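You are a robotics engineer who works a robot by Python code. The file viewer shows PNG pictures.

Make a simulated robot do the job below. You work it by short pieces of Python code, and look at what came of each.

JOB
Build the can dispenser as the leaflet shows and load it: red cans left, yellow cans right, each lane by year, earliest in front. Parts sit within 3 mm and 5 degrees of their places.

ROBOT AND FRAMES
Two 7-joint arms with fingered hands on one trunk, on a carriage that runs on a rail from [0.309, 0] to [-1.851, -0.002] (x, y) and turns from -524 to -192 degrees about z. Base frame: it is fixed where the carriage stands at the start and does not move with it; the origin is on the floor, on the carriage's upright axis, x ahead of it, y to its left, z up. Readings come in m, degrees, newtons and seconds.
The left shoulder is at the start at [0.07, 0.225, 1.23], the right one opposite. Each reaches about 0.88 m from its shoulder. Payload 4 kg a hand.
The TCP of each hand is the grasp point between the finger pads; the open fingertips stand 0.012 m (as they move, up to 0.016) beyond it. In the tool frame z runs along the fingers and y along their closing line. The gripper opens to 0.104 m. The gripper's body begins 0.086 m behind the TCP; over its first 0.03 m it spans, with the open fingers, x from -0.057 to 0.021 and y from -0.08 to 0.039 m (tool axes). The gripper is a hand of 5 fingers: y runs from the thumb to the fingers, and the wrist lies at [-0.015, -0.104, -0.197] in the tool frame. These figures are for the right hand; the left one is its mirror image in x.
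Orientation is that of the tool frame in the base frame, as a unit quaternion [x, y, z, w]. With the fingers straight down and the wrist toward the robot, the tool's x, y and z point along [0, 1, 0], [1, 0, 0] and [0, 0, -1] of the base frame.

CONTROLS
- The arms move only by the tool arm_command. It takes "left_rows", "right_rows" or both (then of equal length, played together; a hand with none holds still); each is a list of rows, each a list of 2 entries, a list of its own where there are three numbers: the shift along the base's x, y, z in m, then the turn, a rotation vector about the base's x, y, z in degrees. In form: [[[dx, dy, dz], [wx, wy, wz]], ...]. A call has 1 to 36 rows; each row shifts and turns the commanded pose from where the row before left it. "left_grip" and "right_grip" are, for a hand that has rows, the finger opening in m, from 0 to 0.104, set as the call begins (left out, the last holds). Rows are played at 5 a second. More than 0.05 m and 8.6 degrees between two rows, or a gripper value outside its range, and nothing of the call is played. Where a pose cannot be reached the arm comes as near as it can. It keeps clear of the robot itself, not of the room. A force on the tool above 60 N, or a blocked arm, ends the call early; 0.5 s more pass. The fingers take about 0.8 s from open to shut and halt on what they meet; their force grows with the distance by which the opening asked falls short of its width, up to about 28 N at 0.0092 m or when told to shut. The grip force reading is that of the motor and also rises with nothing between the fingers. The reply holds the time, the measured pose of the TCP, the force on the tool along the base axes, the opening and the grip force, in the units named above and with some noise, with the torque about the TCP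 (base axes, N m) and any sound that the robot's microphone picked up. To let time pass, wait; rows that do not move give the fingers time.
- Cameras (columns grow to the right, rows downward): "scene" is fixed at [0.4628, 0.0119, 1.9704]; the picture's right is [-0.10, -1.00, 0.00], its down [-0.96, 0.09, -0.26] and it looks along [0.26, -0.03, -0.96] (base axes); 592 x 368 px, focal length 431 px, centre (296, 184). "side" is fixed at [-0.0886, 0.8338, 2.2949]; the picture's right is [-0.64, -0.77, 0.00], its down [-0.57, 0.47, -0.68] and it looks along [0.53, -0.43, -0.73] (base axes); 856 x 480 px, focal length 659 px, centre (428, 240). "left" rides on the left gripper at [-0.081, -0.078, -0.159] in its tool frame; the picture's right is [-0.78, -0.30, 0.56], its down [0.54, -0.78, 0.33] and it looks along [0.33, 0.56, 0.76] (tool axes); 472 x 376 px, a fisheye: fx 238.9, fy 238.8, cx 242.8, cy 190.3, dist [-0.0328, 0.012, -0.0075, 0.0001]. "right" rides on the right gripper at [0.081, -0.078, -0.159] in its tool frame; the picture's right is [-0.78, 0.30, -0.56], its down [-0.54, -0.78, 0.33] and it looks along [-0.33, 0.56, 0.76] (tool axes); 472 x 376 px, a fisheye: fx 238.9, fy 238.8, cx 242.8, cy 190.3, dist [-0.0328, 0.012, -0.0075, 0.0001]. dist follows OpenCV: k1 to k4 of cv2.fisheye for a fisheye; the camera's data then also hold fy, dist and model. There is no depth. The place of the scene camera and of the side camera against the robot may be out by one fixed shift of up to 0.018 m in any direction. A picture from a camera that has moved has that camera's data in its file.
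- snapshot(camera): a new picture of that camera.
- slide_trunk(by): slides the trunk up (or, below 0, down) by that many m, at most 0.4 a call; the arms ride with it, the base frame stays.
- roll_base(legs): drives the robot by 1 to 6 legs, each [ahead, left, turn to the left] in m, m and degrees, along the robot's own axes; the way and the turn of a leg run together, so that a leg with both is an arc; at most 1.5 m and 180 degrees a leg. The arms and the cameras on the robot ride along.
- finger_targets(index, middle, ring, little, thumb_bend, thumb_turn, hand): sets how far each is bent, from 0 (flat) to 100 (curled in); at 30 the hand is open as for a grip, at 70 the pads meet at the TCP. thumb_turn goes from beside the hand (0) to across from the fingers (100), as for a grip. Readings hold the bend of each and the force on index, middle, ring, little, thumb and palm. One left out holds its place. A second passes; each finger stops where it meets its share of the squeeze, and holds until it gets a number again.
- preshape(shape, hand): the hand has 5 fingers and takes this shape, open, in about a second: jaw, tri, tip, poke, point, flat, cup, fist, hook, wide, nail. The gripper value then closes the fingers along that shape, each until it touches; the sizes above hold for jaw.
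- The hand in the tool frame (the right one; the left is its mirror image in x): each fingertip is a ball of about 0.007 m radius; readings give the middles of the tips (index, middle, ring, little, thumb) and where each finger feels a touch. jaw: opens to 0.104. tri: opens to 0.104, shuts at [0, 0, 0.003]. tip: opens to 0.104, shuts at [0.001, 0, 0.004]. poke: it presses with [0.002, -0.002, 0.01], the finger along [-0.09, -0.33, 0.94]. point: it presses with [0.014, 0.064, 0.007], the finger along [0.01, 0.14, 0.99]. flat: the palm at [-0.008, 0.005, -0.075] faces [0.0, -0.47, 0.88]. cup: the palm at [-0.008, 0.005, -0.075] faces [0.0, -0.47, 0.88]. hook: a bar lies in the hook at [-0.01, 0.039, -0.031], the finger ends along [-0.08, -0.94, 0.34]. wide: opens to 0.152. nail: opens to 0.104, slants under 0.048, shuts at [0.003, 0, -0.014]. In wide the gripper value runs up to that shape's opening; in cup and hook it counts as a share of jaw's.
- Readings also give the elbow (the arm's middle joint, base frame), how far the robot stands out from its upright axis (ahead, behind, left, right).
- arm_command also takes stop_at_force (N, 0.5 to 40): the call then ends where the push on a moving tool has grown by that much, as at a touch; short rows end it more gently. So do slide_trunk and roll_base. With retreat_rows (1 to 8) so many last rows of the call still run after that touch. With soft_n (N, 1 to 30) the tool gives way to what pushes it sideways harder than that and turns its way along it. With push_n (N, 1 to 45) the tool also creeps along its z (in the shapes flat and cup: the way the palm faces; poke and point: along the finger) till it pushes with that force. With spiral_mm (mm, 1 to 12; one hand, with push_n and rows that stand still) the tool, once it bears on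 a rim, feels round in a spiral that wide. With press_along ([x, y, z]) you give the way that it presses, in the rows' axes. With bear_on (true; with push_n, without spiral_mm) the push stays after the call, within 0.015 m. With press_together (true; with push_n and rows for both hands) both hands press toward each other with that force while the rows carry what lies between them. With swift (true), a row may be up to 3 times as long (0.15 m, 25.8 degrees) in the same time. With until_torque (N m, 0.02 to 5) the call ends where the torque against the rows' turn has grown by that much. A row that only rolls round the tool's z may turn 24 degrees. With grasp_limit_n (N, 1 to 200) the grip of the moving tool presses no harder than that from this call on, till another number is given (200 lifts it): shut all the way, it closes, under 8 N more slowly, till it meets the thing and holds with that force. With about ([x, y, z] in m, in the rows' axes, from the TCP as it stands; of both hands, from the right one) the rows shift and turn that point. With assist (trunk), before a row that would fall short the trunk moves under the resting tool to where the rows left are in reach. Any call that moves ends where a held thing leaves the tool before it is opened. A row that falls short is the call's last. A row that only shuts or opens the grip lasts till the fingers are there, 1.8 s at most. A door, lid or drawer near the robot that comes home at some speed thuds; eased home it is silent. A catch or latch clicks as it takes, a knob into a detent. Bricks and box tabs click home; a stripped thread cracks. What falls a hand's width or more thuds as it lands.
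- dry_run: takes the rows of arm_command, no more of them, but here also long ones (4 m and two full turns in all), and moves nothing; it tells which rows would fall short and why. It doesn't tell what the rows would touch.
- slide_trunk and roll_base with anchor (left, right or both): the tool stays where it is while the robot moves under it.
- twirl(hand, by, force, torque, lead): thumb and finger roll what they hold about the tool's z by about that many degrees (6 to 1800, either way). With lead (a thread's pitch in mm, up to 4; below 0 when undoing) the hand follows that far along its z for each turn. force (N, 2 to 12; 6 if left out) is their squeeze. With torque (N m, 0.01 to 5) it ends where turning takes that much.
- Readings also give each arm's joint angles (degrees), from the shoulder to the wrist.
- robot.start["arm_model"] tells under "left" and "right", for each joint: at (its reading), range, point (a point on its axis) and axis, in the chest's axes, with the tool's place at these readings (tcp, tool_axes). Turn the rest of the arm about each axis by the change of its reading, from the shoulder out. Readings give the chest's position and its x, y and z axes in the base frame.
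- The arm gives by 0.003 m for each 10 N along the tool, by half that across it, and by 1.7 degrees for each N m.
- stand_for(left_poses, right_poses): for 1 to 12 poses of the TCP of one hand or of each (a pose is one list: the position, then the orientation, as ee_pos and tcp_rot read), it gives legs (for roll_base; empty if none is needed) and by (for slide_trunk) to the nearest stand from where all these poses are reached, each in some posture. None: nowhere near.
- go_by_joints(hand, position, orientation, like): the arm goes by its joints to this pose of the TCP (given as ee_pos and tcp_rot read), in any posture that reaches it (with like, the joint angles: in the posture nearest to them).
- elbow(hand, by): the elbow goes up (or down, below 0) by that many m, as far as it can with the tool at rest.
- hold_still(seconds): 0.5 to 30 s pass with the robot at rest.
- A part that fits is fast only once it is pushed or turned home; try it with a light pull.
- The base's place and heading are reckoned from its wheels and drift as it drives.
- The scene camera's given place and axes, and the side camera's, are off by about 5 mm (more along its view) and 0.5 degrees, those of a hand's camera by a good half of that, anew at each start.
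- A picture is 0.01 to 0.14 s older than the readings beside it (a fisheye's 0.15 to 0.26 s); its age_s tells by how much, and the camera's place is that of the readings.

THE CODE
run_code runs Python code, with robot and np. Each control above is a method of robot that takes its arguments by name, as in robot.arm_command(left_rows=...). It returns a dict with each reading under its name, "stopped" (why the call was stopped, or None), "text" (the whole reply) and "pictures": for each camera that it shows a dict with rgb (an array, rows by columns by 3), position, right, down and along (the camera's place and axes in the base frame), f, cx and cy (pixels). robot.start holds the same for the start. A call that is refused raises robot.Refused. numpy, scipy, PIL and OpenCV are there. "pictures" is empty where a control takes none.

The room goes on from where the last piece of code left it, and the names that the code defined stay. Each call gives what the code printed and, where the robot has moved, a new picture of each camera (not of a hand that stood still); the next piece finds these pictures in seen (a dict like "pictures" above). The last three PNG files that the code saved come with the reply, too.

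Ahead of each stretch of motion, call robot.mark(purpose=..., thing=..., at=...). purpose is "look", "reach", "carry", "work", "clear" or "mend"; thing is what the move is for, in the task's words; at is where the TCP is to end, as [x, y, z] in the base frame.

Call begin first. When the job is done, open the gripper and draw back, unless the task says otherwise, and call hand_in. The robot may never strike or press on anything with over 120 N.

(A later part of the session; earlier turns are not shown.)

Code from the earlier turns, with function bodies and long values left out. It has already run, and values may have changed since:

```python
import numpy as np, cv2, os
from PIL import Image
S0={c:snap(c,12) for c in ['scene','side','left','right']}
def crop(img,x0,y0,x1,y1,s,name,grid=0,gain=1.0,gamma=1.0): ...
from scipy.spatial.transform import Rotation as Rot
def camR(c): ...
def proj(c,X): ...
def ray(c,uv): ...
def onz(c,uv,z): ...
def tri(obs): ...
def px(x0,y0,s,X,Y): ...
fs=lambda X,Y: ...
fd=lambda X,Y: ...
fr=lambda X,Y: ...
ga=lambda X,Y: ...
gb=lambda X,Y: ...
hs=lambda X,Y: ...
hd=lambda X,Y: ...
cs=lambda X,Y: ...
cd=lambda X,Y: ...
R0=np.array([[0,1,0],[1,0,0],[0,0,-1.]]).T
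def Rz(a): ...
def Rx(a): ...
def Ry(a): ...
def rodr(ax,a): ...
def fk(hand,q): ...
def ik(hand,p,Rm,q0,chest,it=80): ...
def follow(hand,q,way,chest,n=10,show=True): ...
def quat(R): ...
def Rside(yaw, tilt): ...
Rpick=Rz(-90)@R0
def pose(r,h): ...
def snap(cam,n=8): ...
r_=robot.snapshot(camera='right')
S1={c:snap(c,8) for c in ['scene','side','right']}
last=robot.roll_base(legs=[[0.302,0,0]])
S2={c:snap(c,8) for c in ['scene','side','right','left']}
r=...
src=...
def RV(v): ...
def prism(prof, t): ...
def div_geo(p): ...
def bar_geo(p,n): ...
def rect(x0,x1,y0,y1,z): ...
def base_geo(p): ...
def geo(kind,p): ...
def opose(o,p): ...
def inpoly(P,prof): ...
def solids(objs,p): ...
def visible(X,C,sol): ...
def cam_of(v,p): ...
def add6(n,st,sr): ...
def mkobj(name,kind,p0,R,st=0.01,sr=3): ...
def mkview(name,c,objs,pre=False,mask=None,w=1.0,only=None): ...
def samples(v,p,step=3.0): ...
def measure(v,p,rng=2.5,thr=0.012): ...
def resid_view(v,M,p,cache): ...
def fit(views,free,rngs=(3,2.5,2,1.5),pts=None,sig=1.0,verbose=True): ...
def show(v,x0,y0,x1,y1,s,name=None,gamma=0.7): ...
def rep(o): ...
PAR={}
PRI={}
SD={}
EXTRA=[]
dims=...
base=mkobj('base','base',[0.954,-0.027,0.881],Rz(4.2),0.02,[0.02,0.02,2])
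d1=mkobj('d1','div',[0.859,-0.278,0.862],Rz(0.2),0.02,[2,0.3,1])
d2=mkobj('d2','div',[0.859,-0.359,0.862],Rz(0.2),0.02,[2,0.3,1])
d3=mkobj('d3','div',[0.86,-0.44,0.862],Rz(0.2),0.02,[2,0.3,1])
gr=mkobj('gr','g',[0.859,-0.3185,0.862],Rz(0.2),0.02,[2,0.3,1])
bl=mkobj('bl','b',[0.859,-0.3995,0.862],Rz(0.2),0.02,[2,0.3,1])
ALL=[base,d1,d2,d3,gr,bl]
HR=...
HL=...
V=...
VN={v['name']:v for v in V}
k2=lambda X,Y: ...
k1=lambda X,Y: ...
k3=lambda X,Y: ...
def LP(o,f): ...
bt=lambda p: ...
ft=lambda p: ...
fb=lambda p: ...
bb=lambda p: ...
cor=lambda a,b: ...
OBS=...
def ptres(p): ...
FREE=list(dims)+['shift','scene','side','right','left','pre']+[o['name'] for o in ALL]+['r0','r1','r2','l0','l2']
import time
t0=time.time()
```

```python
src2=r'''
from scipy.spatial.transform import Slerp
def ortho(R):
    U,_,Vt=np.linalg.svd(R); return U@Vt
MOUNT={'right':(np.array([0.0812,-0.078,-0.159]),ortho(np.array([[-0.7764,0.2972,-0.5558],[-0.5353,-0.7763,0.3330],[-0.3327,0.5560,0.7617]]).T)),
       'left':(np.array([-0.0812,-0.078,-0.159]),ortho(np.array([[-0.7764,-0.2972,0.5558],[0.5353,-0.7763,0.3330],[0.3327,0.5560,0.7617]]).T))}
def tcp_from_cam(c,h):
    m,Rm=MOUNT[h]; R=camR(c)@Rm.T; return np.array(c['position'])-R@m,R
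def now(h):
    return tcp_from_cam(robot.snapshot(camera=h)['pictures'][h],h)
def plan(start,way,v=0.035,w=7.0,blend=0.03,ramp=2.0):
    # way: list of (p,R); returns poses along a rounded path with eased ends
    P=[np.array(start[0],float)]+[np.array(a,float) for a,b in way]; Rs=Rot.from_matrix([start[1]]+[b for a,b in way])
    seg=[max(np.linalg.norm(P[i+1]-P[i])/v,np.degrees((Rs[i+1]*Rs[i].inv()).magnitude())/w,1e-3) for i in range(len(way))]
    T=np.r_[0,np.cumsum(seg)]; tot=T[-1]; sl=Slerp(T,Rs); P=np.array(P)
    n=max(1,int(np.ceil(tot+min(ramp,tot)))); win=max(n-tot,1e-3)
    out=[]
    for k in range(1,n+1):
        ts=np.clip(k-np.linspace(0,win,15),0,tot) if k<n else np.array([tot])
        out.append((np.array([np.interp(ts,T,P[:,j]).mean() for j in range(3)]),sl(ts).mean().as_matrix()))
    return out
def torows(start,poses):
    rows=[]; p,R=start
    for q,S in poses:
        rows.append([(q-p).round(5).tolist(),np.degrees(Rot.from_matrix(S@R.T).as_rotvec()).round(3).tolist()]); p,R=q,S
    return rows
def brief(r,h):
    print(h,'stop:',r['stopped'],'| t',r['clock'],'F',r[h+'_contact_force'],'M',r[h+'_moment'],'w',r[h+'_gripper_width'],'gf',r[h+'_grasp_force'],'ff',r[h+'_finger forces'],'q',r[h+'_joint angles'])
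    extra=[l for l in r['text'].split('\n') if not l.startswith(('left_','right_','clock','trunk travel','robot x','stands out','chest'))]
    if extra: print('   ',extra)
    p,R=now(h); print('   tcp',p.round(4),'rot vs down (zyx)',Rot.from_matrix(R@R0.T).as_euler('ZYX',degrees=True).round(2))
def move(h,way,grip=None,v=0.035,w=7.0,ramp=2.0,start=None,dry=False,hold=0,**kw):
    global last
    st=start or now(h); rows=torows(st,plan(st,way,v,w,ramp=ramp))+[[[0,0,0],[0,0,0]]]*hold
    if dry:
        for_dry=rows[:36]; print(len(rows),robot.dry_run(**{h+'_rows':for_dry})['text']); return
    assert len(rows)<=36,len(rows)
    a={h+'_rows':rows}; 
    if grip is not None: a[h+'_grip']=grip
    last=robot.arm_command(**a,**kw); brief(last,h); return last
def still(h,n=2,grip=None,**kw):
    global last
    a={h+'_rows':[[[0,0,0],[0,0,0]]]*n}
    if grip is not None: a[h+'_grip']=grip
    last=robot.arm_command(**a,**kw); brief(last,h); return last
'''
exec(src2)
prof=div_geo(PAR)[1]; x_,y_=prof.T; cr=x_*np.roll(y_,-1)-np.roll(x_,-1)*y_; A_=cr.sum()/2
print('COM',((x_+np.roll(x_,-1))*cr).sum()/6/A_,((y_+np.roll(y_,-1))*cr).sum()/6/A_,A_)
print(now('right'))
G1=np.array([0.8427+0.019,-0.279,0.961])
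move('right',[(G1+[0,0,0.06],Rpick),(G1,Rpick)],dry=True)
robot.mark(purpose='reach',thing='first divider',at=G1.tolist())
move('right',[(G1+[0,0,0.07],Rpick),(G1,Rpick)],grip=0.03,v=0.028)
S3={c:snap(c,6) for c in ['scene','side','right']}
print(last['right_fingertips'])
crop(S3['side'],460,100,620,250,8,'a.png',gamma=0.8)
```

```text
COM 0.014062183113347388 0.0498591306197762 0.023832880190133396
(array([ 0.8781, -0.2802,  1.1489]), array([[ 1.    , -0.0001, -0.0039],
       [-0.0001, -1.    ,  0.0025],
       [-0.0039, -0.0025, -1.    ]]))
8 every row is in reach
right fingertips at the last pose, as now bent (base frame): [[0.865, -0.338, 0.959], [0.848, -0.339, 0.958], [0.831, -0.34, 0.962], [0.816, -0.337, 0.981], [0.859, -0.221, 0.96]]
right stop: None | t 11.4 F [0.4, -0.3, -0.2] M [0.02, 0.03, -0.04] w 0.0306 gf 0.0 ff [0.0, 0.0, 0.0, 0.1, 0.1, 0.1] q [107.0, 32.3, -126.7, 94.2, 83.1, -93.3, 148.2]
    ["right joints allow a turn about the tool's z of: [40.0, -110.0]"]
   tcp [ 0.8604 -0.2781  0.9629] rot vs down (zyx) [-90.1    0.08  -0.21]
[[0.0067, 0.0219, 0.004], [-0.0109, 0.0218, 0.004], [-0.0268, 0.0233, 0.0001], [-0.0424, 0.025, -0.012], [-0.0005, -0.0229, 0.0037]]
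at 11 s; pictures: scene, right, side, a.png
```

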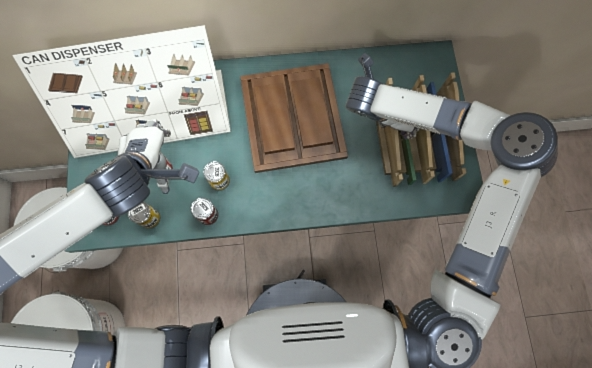

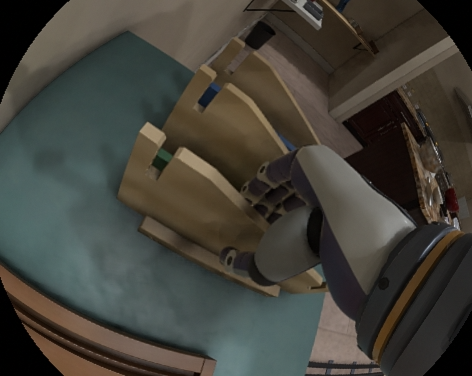

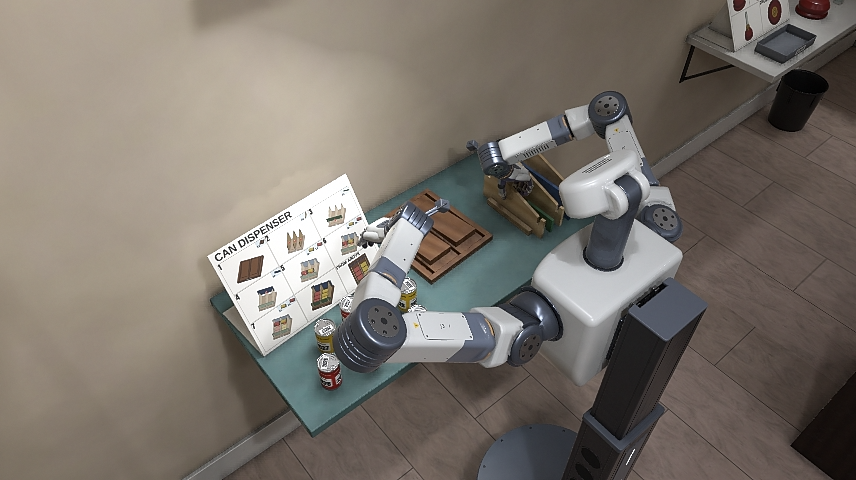

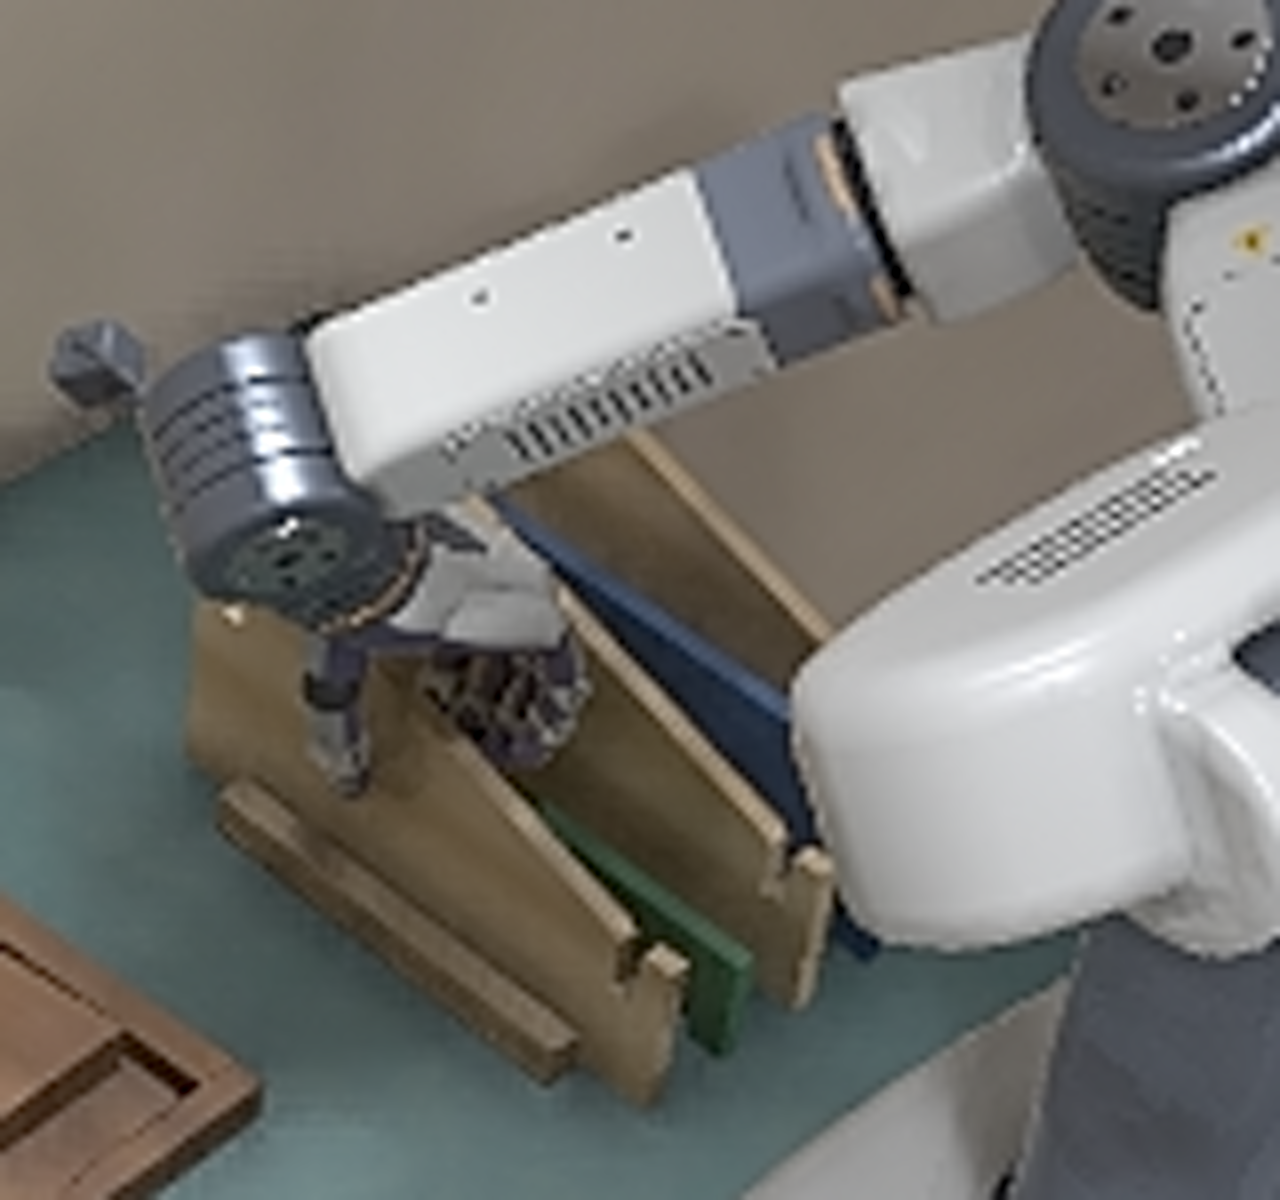

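```python
print(now('right')[0], last['right_ee_pos'], tcp_from_cam(last['pictures']['right'],'right')[0], tcp_from_cam(S3['right'],'right')[0])
# rack as a solid with edges, parts upright on a common floor
def rack_geo(p):
    L=p['KL']/2; W=p['KW']/2
    return np.array(rect(-L,L,-W,W,0),float),np.array([(-L,-0.02),(L,-0.02),(L,-2e-4),(-L,-2e-4)]),p['KW']
def geo(kind,p):
    return {'div':div_geo,'base':base_geo,'rack':rack_geo}[kind](p) if kind in('div','base','rack') else bar_geo(p,kind)
for k,v in dict(KL=0.18,KW=0.203).items(): PAR[k]=v; PRI[k]=(v,0.004); dims[k]=v
rack=mkobj('rack','rack',[0.8428,-0.36,0.893],Rz(0),0.005,[0.01,0.01,0.5]); EXTRA[:]=[]
for o,y in ((d1,-0.279),(gr,-0.3195),(d2,-0.36),(bl,-0.4005),(d3,-0.441)):
    o['p0']=np.array([0.8428,y,0.878]); o['R0']=np.eye(3); add6(o['name'],[0.003,0.003,0.006],[0.3,0.05,0.3])
PAR['DH']=0.126;PAR['Dh']=0.072;PAR['gH']=0.05;PAR['bH']=0.086
ALL.append(rack)
HR2=[[(238,185),(262,160),(300,143),(325,143),(472,230),(472,376),(350,376),(355,320),(322,268),(290,284),(262,290),(225,272),(215,258),(222,245),(252,248),(262,225),(243,203)]]
V.append(mkview('r3',S3['right'],ALL,mask=HR2)); VN={v['name']:v for v in V}
def tie(p): return np.array([(p[o['name']+'.z']-p['d1.z'])/0.0002 for o in (d2,d3,gr,bl)])
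FREE+=['rack','KL','KW','r3']
fit(V,FREE,rngs=(3,2.5,2,1.5),pts=lambda p:np.r_[ptres(p),tie(p)])
def report(objs,views=()):
    for o in objs: rep(o)
    print({k:float(round(PAR[k]*1e3,1)) for k in dims})
    for n in ['shift','scene','side','right','left','pre']+list(views): print(n,[float(round(PAR[n+'.'+k]*1e3,1)) for k in 'xyz'],[float(round(PAR[n+'.r'+k],2)) for k in 'xyz'])
def rep(o):
    t,R=opose(o,PAR); n=o['name']
    print(n,t.round(4),'ypr',Rot.from_matrix(R).as_euler('ZYX',degrees=True).round(2),'sd mm',[float(round(SD.get(n+'.'+k,0)*1e3,2)) for k in 'xyz'],'deg',[float(round(SD.get(n+'.r'+k,0),2)) for k in 'xyz'])
report(ALL,['r0','r1','r2','r3'])
show(VN['r3'],90,20,350,376,4,'a.png');
```

```text
Traceback (most recent call last):
  File "code14", line 2, in <module>
    print(now('right')[0], last['right_ee_pos'], tcp_from_cam(last['pictures']['right'],'right')[0], tcp_from_cam(S3['right'],'right')[0])
                                                              ~~~~~~~~~~~~~~~~^^^^^^^^^
KeyError: 'right'
at 11 s; pictures: none, as the robot has not moved
```

```python
print(now('right')[0], last['right_ee_pos'], last['pictures'].keys(), tcp_from_cam(S3['right'],'right')[0], tcp_from_cam(seen['right'],'right')[0] if 'right' in seen else None)
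def rack_geo(p):
    L=p['KL']/2; W=p['KW']/2
    return np.array(rect(-L,L,-W,W,0),float),np.array([(-L,-0.02),(L,-0.02),(L,-2e-4),(-L,-2e-4)]),p['KW']
def geo(kind,p):
    return {'div':div_geo,'base':base_geo,'rack':rack_geo}[kind](p) if kind in('div','base','rack') else bar_geo(p,kind)
for k,v in dict(KL=0.18,KW=0.203).items(): PAR[k]=v; PRI[k]=(v,0.004); dims[k]=v
rack=mkobj('rack','rack',[0.8428,-0.36,0.893],Rz(0),0.005,[0.01,0.01,0.5]); EXTRA[:]=[]
for o,y in ((d1,-0.279),(gr,-0.3195),(d2,-0.36),(bl,-0.4005),(d3,-0.441)):
    o['p0']=np.array([0.8428,y,0.878]); o['R0']=np.eye(3); add6(o['name'],[0.003,0.003,0.006],[0.3,0.05,0.3])
PAR['DH']=0.126;PAR['Dh']=0.072;PAR['gH']=0.05;PAR['bH']=0.086
ALL.append(rack)
HR2=[[(238,185),(262,160),(300,143),(325,143),(472,230),(472,376),(350,376),(355,320),(322,268),(290,284),(262,290),(225,272),(215,258),(222,245),(252,248),(262,225),(243,203)]]
V.append(mkview('r3',S3['right'],ALL,mask=HR2)); VN={v['name']:v for v in V}
def tie(p): return np.array([(p[o['name']+'.z']-p['d1.z'])/0.0002 for o in (d2,d3,gr,bl)])
FREE+=['rack','KL','KW','r3']
fit(V,FREE,rngs=(3,2.5,2,1.5),pts=lambda p:np.r_[ptres(p),tie(p)])
def report(objs,views=()):
    for o in objs: rep(o)
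    print({k:float(round(PAR[k]*1e3,1)) for k in dims})
    for n in ['shift','scene','side','right','left','pre']+list(views): print(n,[float(round(PAR[n+'.'+k]*1e3,1)) for k in 'xyz'],[float(round(PAR[n+'.r'+k],2)) for k in 'xyz'])
def rep(o):
    t,R=opose(o,PAR); n=o['name']
    print(n,t.round(4),'ypr',Rot.from_matrix(R).as_euler('ZYX',degrees=True).round(2),'sd mm',[float(round(SD.get(n+'.'+k,0)*1e3,2)) for k in 'xyz'],'deg',[float(round(SD.get(n+'.r'+k,0),2)) for k in 'xyz'])
report(ALL,['r0','r1','r2','r3'])
show(VN['r3'],90,20,350,376,4,'a.png');
```

```text
[ 0.8604 -0.2781  0.9629] [0.8599, -0.2794, 0.9628] dict_keys([]) [ 0.8604 -0.2781  0.9629] [ 0.8604 -0.2781  0.9629]
sc0 832 med|r| 0.14; sc2 352 med|r| 0.13; sd1 637 med|r| 0.13; r0 544 med|r| 0.15; r1 597 med|r| 0.10; r2 755 med|r| 0.13; l0 276 med|r| 0.25; l2 486 med|r| 0.35; r3 727 med|r| 0.13; 
base [ 0.9377 -0.0307  0.8969] ypr [ 3.76  0.   -0.  ] sd mm [0.8, 0.75, 1.51] deg [0.02, 0.02, 0.11]
d1 [ 0.8418 -0.2786  0.8807] ypr [-0.01  0.   -0.  ] sd mm [0.65, 0.63, 1.56] deg [0.17, 0.05, 0.12]
d2 [ 0.8418 -0.359   0.8807] ypr [ 0.03  0.   -0.09] sd mm [0.67, 0.71, 1.57] deg [0.21, 0.05, 0.13]
d3 [ 0.8421 -0.4388  0.8806] ypr [ 0.04  0.   -0.04] sd mm [0.73, 0.84, 1.57] deg [0.26, 0.05, 0.16]
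gr [ 0.8418 -0.3186  0.8807] ypr [ 0.07  0.   -0.01] sd mm [0.77, 0.7, 1.57] deg [0.29, 0.05, 0.13]
bl [ 0.8419 -0.3989  0.8807] ypr [ 0.12  0.   -0.03] sd mm [0.78, 0.83, 1.57] deg [0.28, 0.05, 0.14]
rack [ 0.8414 -0.3597  0.8945] ypr [ 0.02 -0.   -0.  ] sd mm [0.73, 1.93, 1.62] deg [0.01, 0.01, 0.17]
{'DL': 249.9, 'DH': 124.0, 'Dh': 70.6, 'SW': 9.5, 'SB': 20.0, 'SF': 19.4, 'DK': 50.0, 'DK2': 24.8, 'SBd': 40.4, 'SFd': 25.5, 'T': 9.3, 'gL': 249.8, 'gH': 48.8, 'gd': 23.8, 'bL': 249.8, 'bH': 83.8, 'bd': 43.3, 'pitch': 102.0, 'BL': 279.2, 'BW': 248.9, 'BT': 19.8, 'GL': 251.2, 'GW': 10.4, 'RW': 80.1, 'Ru0': -101.3, 'Ru1': 103.2, 'Rh': 24.0, 'KL': 179.7, 'KW': 203.1}
shift [-4.0, -0.2, 6.8] [0.0, 0.0, 0.0]
scene [-1.6, 1.5, 1.6] [-0.44, 0.35, 0.05]
side [0.8, -1.6, -0.3] [0.04, 0.26, 0.05]
right [-4.1, 1.6, 0.6] [-0.22, 0.19, 0.02]
left [-0.9, 1.1, -1.2] [-0.11, -0.03, 0.02]
pre [1.6, 0.1, -0.1] [0.01, 0.02, 0.03]
r0 [-0.1, -0.1, 0.2] [0.0, -0.02, -0.04]
r1 [0.2, 0.1, -0.2] [0.03, -0.03, 0.01]
r2 [-0.8, 0.3, 0.2] [0.03, 0.1, -0.02]
r3 [0.8, -0.4, -0.4] [-0.04, -0.06, 0.04]
at 11 s; pictures: a.png
```

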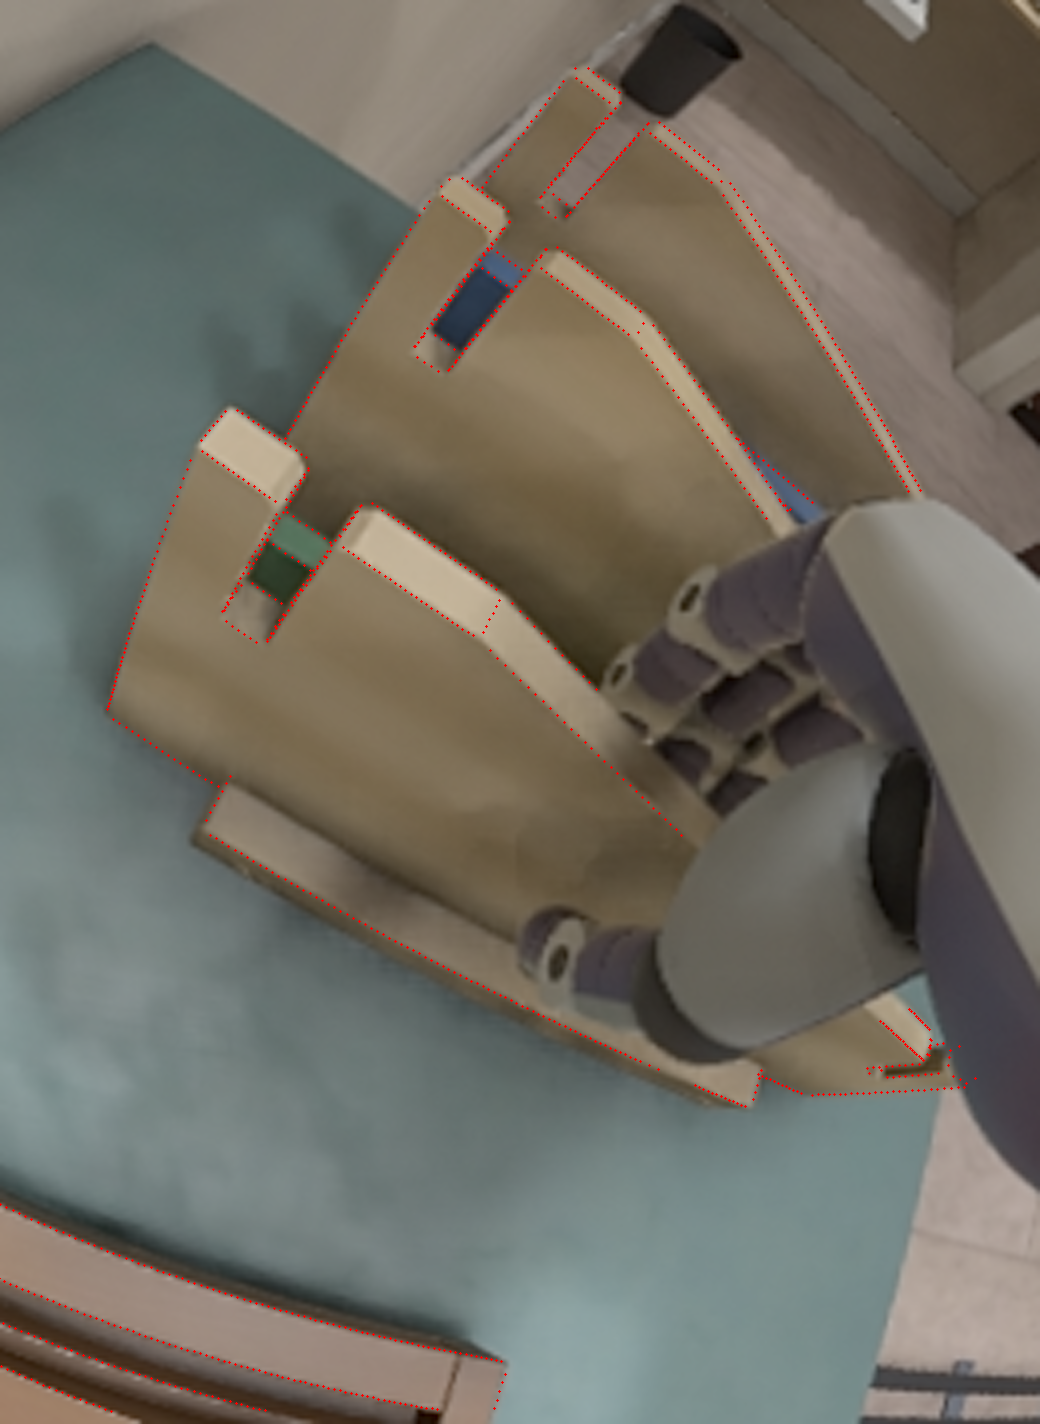

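```python
robot.mark(purpose='reach',thing='first divider',at=[0.8605,-0.2786,0.9625])
still('right',1,grip=0.0)
print(last['right_fingertips'], last['right_bend'])
S4={c:snap(c,6) for c in ['right']}
crop(S4['right'],90,20,350,376,4,'a.png',gamma=0.7);
```

```text
right stop: None | t 13.0 F [0.9, -0.6, -0.9] M [0.02, 0.0, 0.07] w 0.008 gf 0.1 ff [0.3, 0.0, 0.0, 0.5, 1.0, 0.0] q [107.1, 32.3, -126.7, 94.3, 83.1, -93.3, 148.1]
    ["right joints allow a turn about the tool's z of: [40.0, -110.0]"]
   tcp [ 0.8603 -0.2781  0.9631] rot vs down (zyx) [-90.03   0.12  -0.23]
[[0.0056, 0.0095, 0.0034], [-0.0104, 0.0085, 0.0029], [-0.0288, 0.0079, -0.0004], [-0.0418, 0.0061, -0.0123], [0.0, -0.0142, 0.0024]] [69.0, 69.0, 70.0, 71.0, 65.0, 100.0]
at 13 s; pictures: scene, right, side, a.png
```

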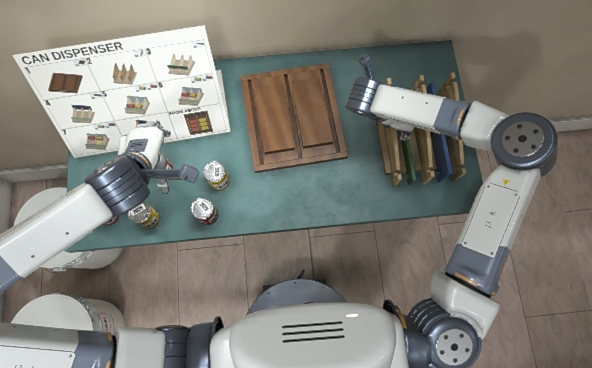

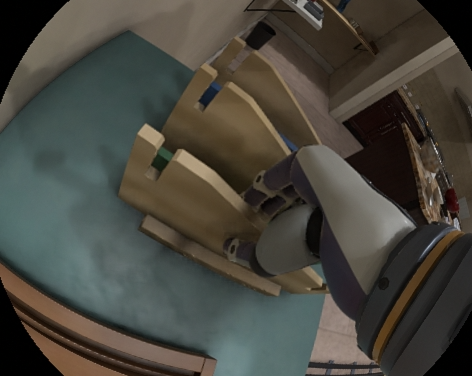

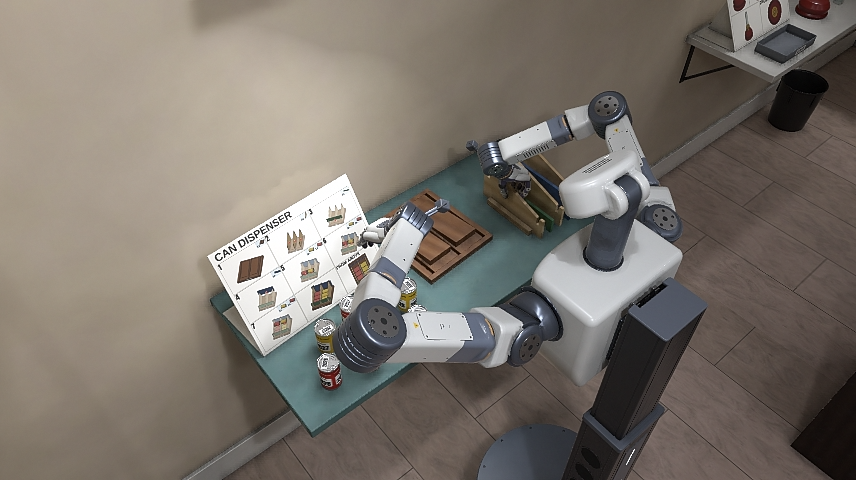

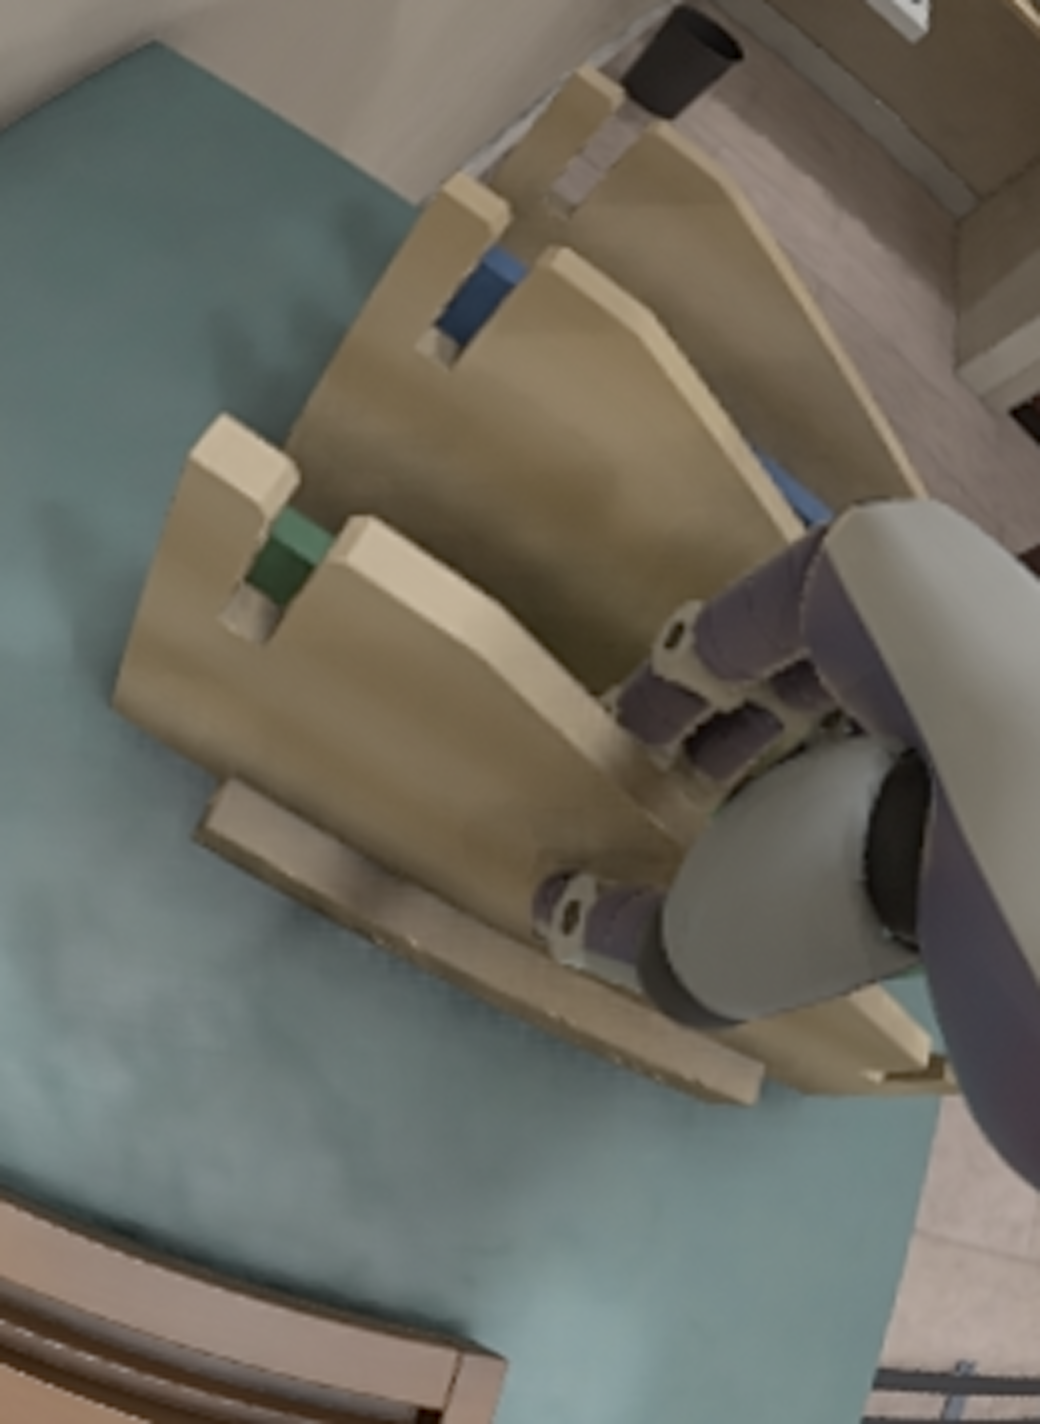

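```python
last=robot.hold_still(seconds=0.6); brief(last,'right')
print(last['right_fingertips'], last['right_bend']); print(last['text'])
```

```text
right stop: None | t 13.6 F [-0.6, 0.1, 0.3] M [0.0, 0.01, 0.0] w 0.0046 gf 27.5 ff [16.6, 4.7, 1.9, 2.1, 25.5, 0.1] q [107.1, 32.3, -126.7, 94.3, 83.1, -93.3, 148.1]
   tcp [ 0.8601 -0.2781  0.9629] rot vs down (zyx) [-89.99   0.13  -0.26]
[[0.0096, 0.0061, 0.003], [-0.0097, 0.0069, 0.003], [-0.0274, 0.0071, -0.0007], [-0.042, 0.0057, -0.0124], [0.0011, -0.0111, 0.0022]] [70.0, 70.0, 70.0, 71.0, 67.0, 100.0]
clock: 13.6
left_ee_pos: [0.7487, 0.2463, 1.1558]
left_tcp_rot: [0.707, 0.707, 0.0, 0.0]
left_contact_force: [0.5, -0.8, 0.7]
left_mean force: [0.57, -0.03, -0.3]
left_moment: [-0.02, 0.0, -0.01]
left_gripper_width: 0.1035
left_grasp_force: 0.0
left_shape: jaw
left_bend: [30.0, 30.0, 30.0, 30.0, 30.0, 97.0]
left_finger forces: [0.0, 0.1, 0.0, 0.0, 0.0, 0.0]
left_fingertips: [[-0.0063, 0.0581, 0.0022], [0.0108, 0.0592, 0.0044], [0.0282, 0.0602, -0.0003], [0.0427, 0.0568, -0.0185], [-0.0003, -0.0594, 0.002]]
left_joint angles: [-15.6, 122.3, 32.6, 133.5, 87.6, -59.5, 66.7]
left_elbow: [0.4431, 0.5075, 1.4084]
right_ee_pos: [0.8597, -0.2793, 0.9628]
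right_tcp_rot: [1.0, 0.0, -0.001, -0.001]
right_contact_force: [-0.6, 0.1, 0.3]
right_mean force: [0.04, -0.34, 0.68]
right_moment: [0.0, 0.01, 0.0]
right_gripper_width: 0.0046
right_grasp_force: 27.5
right_shape: jaw
right_bend: [70.0, 70.0, 70.0, 71.0, 67.0, 100.0]
right_finger forces: [16.6, 4.7, 1.9, 2.1, 25.5, 0.1]
right_fingertips: [[0.0096, 0.0061, 0.003], [-0.0097, 0.0069, 0.003], [-0.0274, 0.0071, -0.0007], [-0.042, 0.0057, -0.0124], [0.0011, -0.0111, 0.0022]]
right_touch: [[0.0113, 0.0026, 0.0047], [-0.0105, 0.0023, 0.0032], [-0.0271, 0.0023, -0.0013], [-0.0418, 0.002, -0.0117], [0.0013, -0.0069, 0.003]]
right_joint angles: [107.1, 32.3, -126.7, 94.3, 83.1, -93.3, 148.1]
right_elbow: [0.6608, -0.3927, 1.3021]
trunk travel left (down, up): [-0.724, 0.216]
robot x, y, heading: [0.3078, -0.0009, -0.2]
stands out: [0.592, 2.377, 0.585, 0.473]
chest position: [0.3046, -0.0007, 1.2289]
chest axes: [[1.0, -0.0036, -0.0001], [0.0036, 1.0, 0.0001], [0.0001, -0.0001, 1.0]]
at 14 s; pictures: scene, right, side
```

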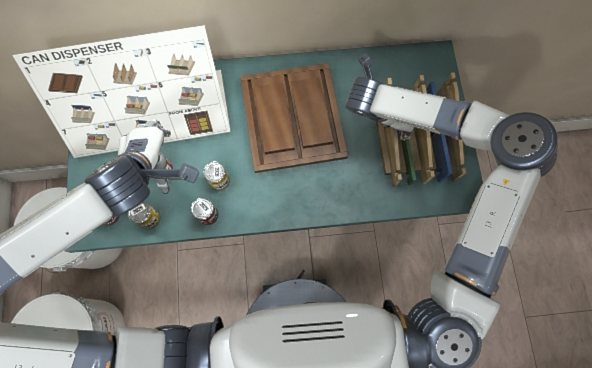

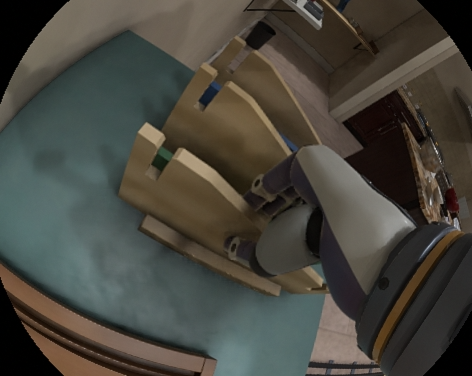

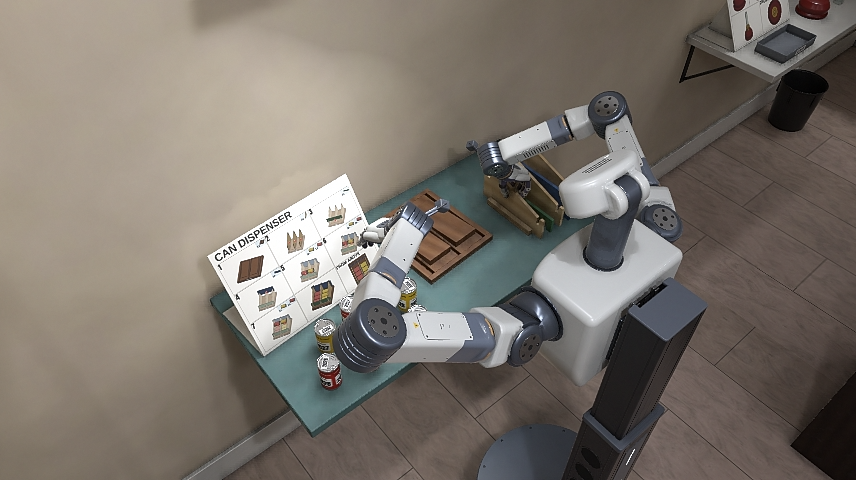

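```python
def bpose(): return opose(base,PAR)
tb,Rb=bpose(); yawb=Rot.from_matrix(Rb).as_euler('ZYX',degrees=True)[0]
def div_target(v,h):  # divider origin (bottom centre) h over the base's top, in the groove at v; tall end toward the robot
    tb,Rb=bpose(); return tb+Rb@[0,v,h], Rb@Rz(180)
def tool_for(objpose,inhand):
    (t,R),(ti,Ri)=objpose,inhand; Rt=R@Ri.T; return t-Rt@ti,Rt
IH=(np.array([-0.0184,-0.0023,0.082]),Rpick.T@np.eye(3))
pH,RH=tool_for(div_target(PAR['pitch'],0.032),IH); print(pH,Rot.from_matrix(RH@R0.T).as_euler('ZYX',degrees=True))
p,R=now('right')
way=[(p+[0,0.002,0.07],Rpick),(np.array([0.868,-0.225,1.075]),Rz(-75)@R0),(np.array([0.895,-0.07,1.075]),Rz(10)@R0),(pH+[0,0,0.035],RH),(pH,RH)]
move('right',way,v=0.03,w=7.5,dry=True,hold=2)
```

```text
[0.9125 0.0722 1.0109] [93.7644  0.0031  0.0018]
33 every row is in reach
right fingertips at the last pose, as now bent (base frame): [[0.901, 0.076, 1.006], [0.922, 0.078, 1.007], [0.939, 0.079, 1.011], [0.954, 0.079, 1.021], [0.912, 0.06, 1.007]]
at 14 s; pictures: scene, side
```

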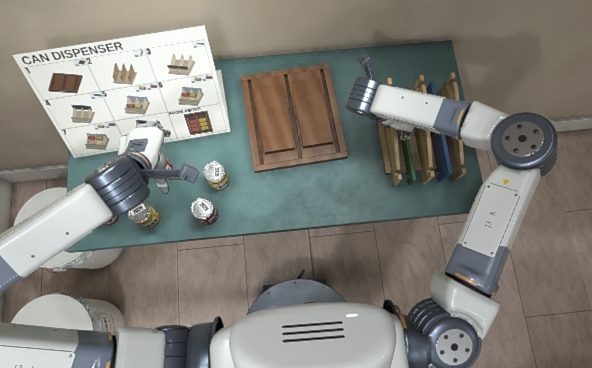

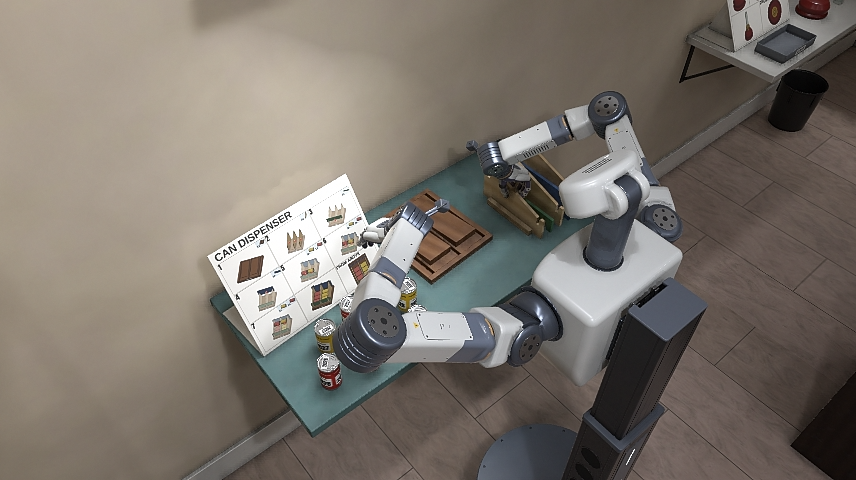

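```python
pH,RH=tool_for(div_target(PAR['pitch'],0.036),IH)
way[-2:]=[(pH+[0,0,0.035],RH),(pH,RH)]
robot.mark(purpose='carry',thing='first divider',at=(pH-[0,0,0.048]).tolist())
move('right',way,v=0.03,w=7.5,hold=2)
print(last['right_fingertips'],last.get('right_touch'),last.get('right_mean force'))
S5={c:snap(c,6) for c in ['scene','side','right','left']}
```

```text
right stop: None | t 20.5 F [0.4, -0.5, -0.6] M [-0.02, -0.01, 0.01] w 0.003 gf 27.7 ff [16.4, 6.6, 1.0, 0.7, 24.7, 0.0] q [88.6, 9.7, -91.2, 59.5, 118.1, -62.7, -51.3]
    ["right joints allow a turn about the tool's z of: [160.0, -30.0]"]
   tcp [0.9125 0.07   1.0146] rot vs down (zyx) [93.46 -0.25  0.37]
[[0.0063, 0.0075, 0.004], [-0.0097, 0.0069, 0.003], [-0.027, 0.0058, 0.0], [-0.0418, 0.0034, -0.0126], [0.0003, -0.0105, 0.0022]] [[0.0074, 0.0038, 0.0035], [-0.0086, 0.0021, 0.0028], [-0.026, -0.0002, -0.0008], [-0.0405, -0.0019, -0.0132], [0.0004, -0.0058, 0.0012]] [-0.2, -0.3, -1.04]
at 21 s; pictures: scene, right, side
```

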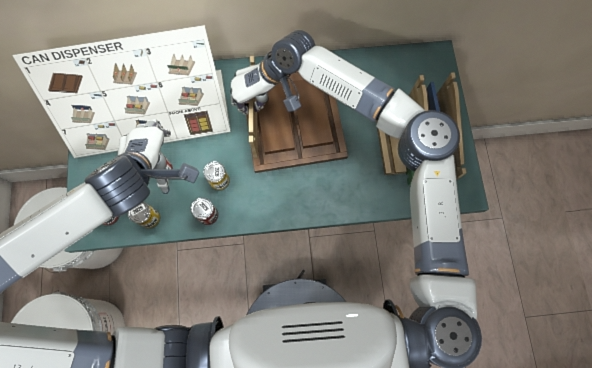

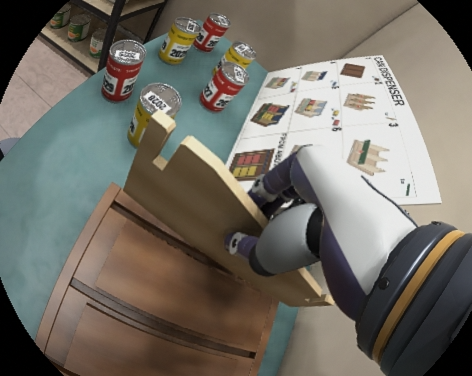

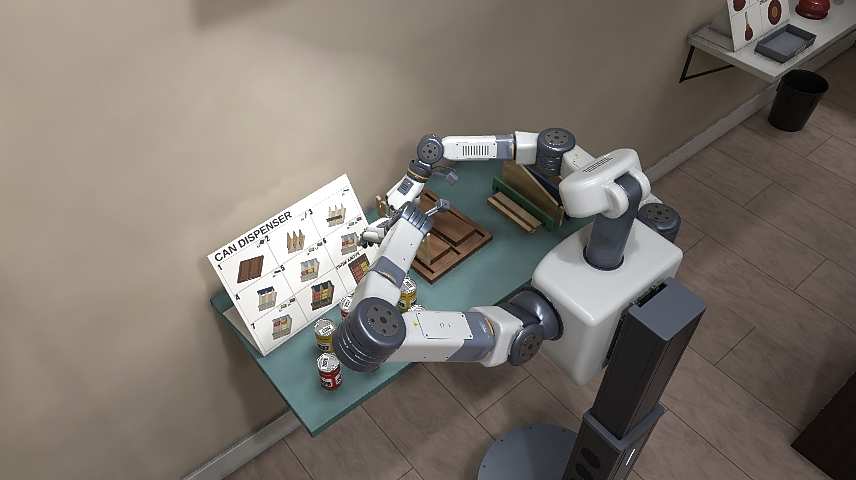

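```python
def held_obj(name,kind,IH,h='right',st=0.004,sr=3):
    p,R=now(h); return mkobj(name,kind,p+R@IH[0],R@IH[1],st,sr)
def inhand(o,h='right'):
    p,R=now(h); t,Ro=opose(o,PAR); return R.T@(t-p),R.T@Ro
g0=np.array([0.0004,-0.0013,0.002]); Rd=Rz(6.8)
IH1=(g0+Rd@(IH[0]-np.array([0.0004,-0.0023,0.002])),Rd@IH[1])
h1=held_obj('h1','div',IH1)
HR3=[[(243,190),(262,168),(300,143),(325,143),(472,230),(472,376),(350,376),(355,320),(322,268),(290,278),(262,280),(228,260),(220,243),(232,229),(256,234),(264,220)]]
rest=[base,d2,d3,gr,bl,rack]
V5=[mkview('r5',S5['right'],[base,h1],mask=HR3),
    mkview('sc5',S5['scene'],[base,h1],mask=[[(228,62),(270,55),(275,35),(300,28),(400,85),(385,135),(303,85),(303,116),(284,116),(280,88),(268,90),(268,112),(228,112)]],w=0.7),
    mkview('sd5',S5['side'],[base,h1],mask=[[(384,195),(412,160),(460,160),(460,186),(425,188),(424,200),(450,196),(452,214),(434,218),(424,245),(400,290),(360,290),(360,225),(386,214)]],w=0.7),
    mkview('l5',S5['left'],[base,h1],mask=HL,w=0.6)]
A=show(V5[0],20,90,350,376,4,'a.png'); show(V5[3],270,0,472,210,6,'b.png'); show(V5[1],220,40,360,180,8,'c.png');
```

```text
at 21 s; pictures: a.png, b.png, c.png
```

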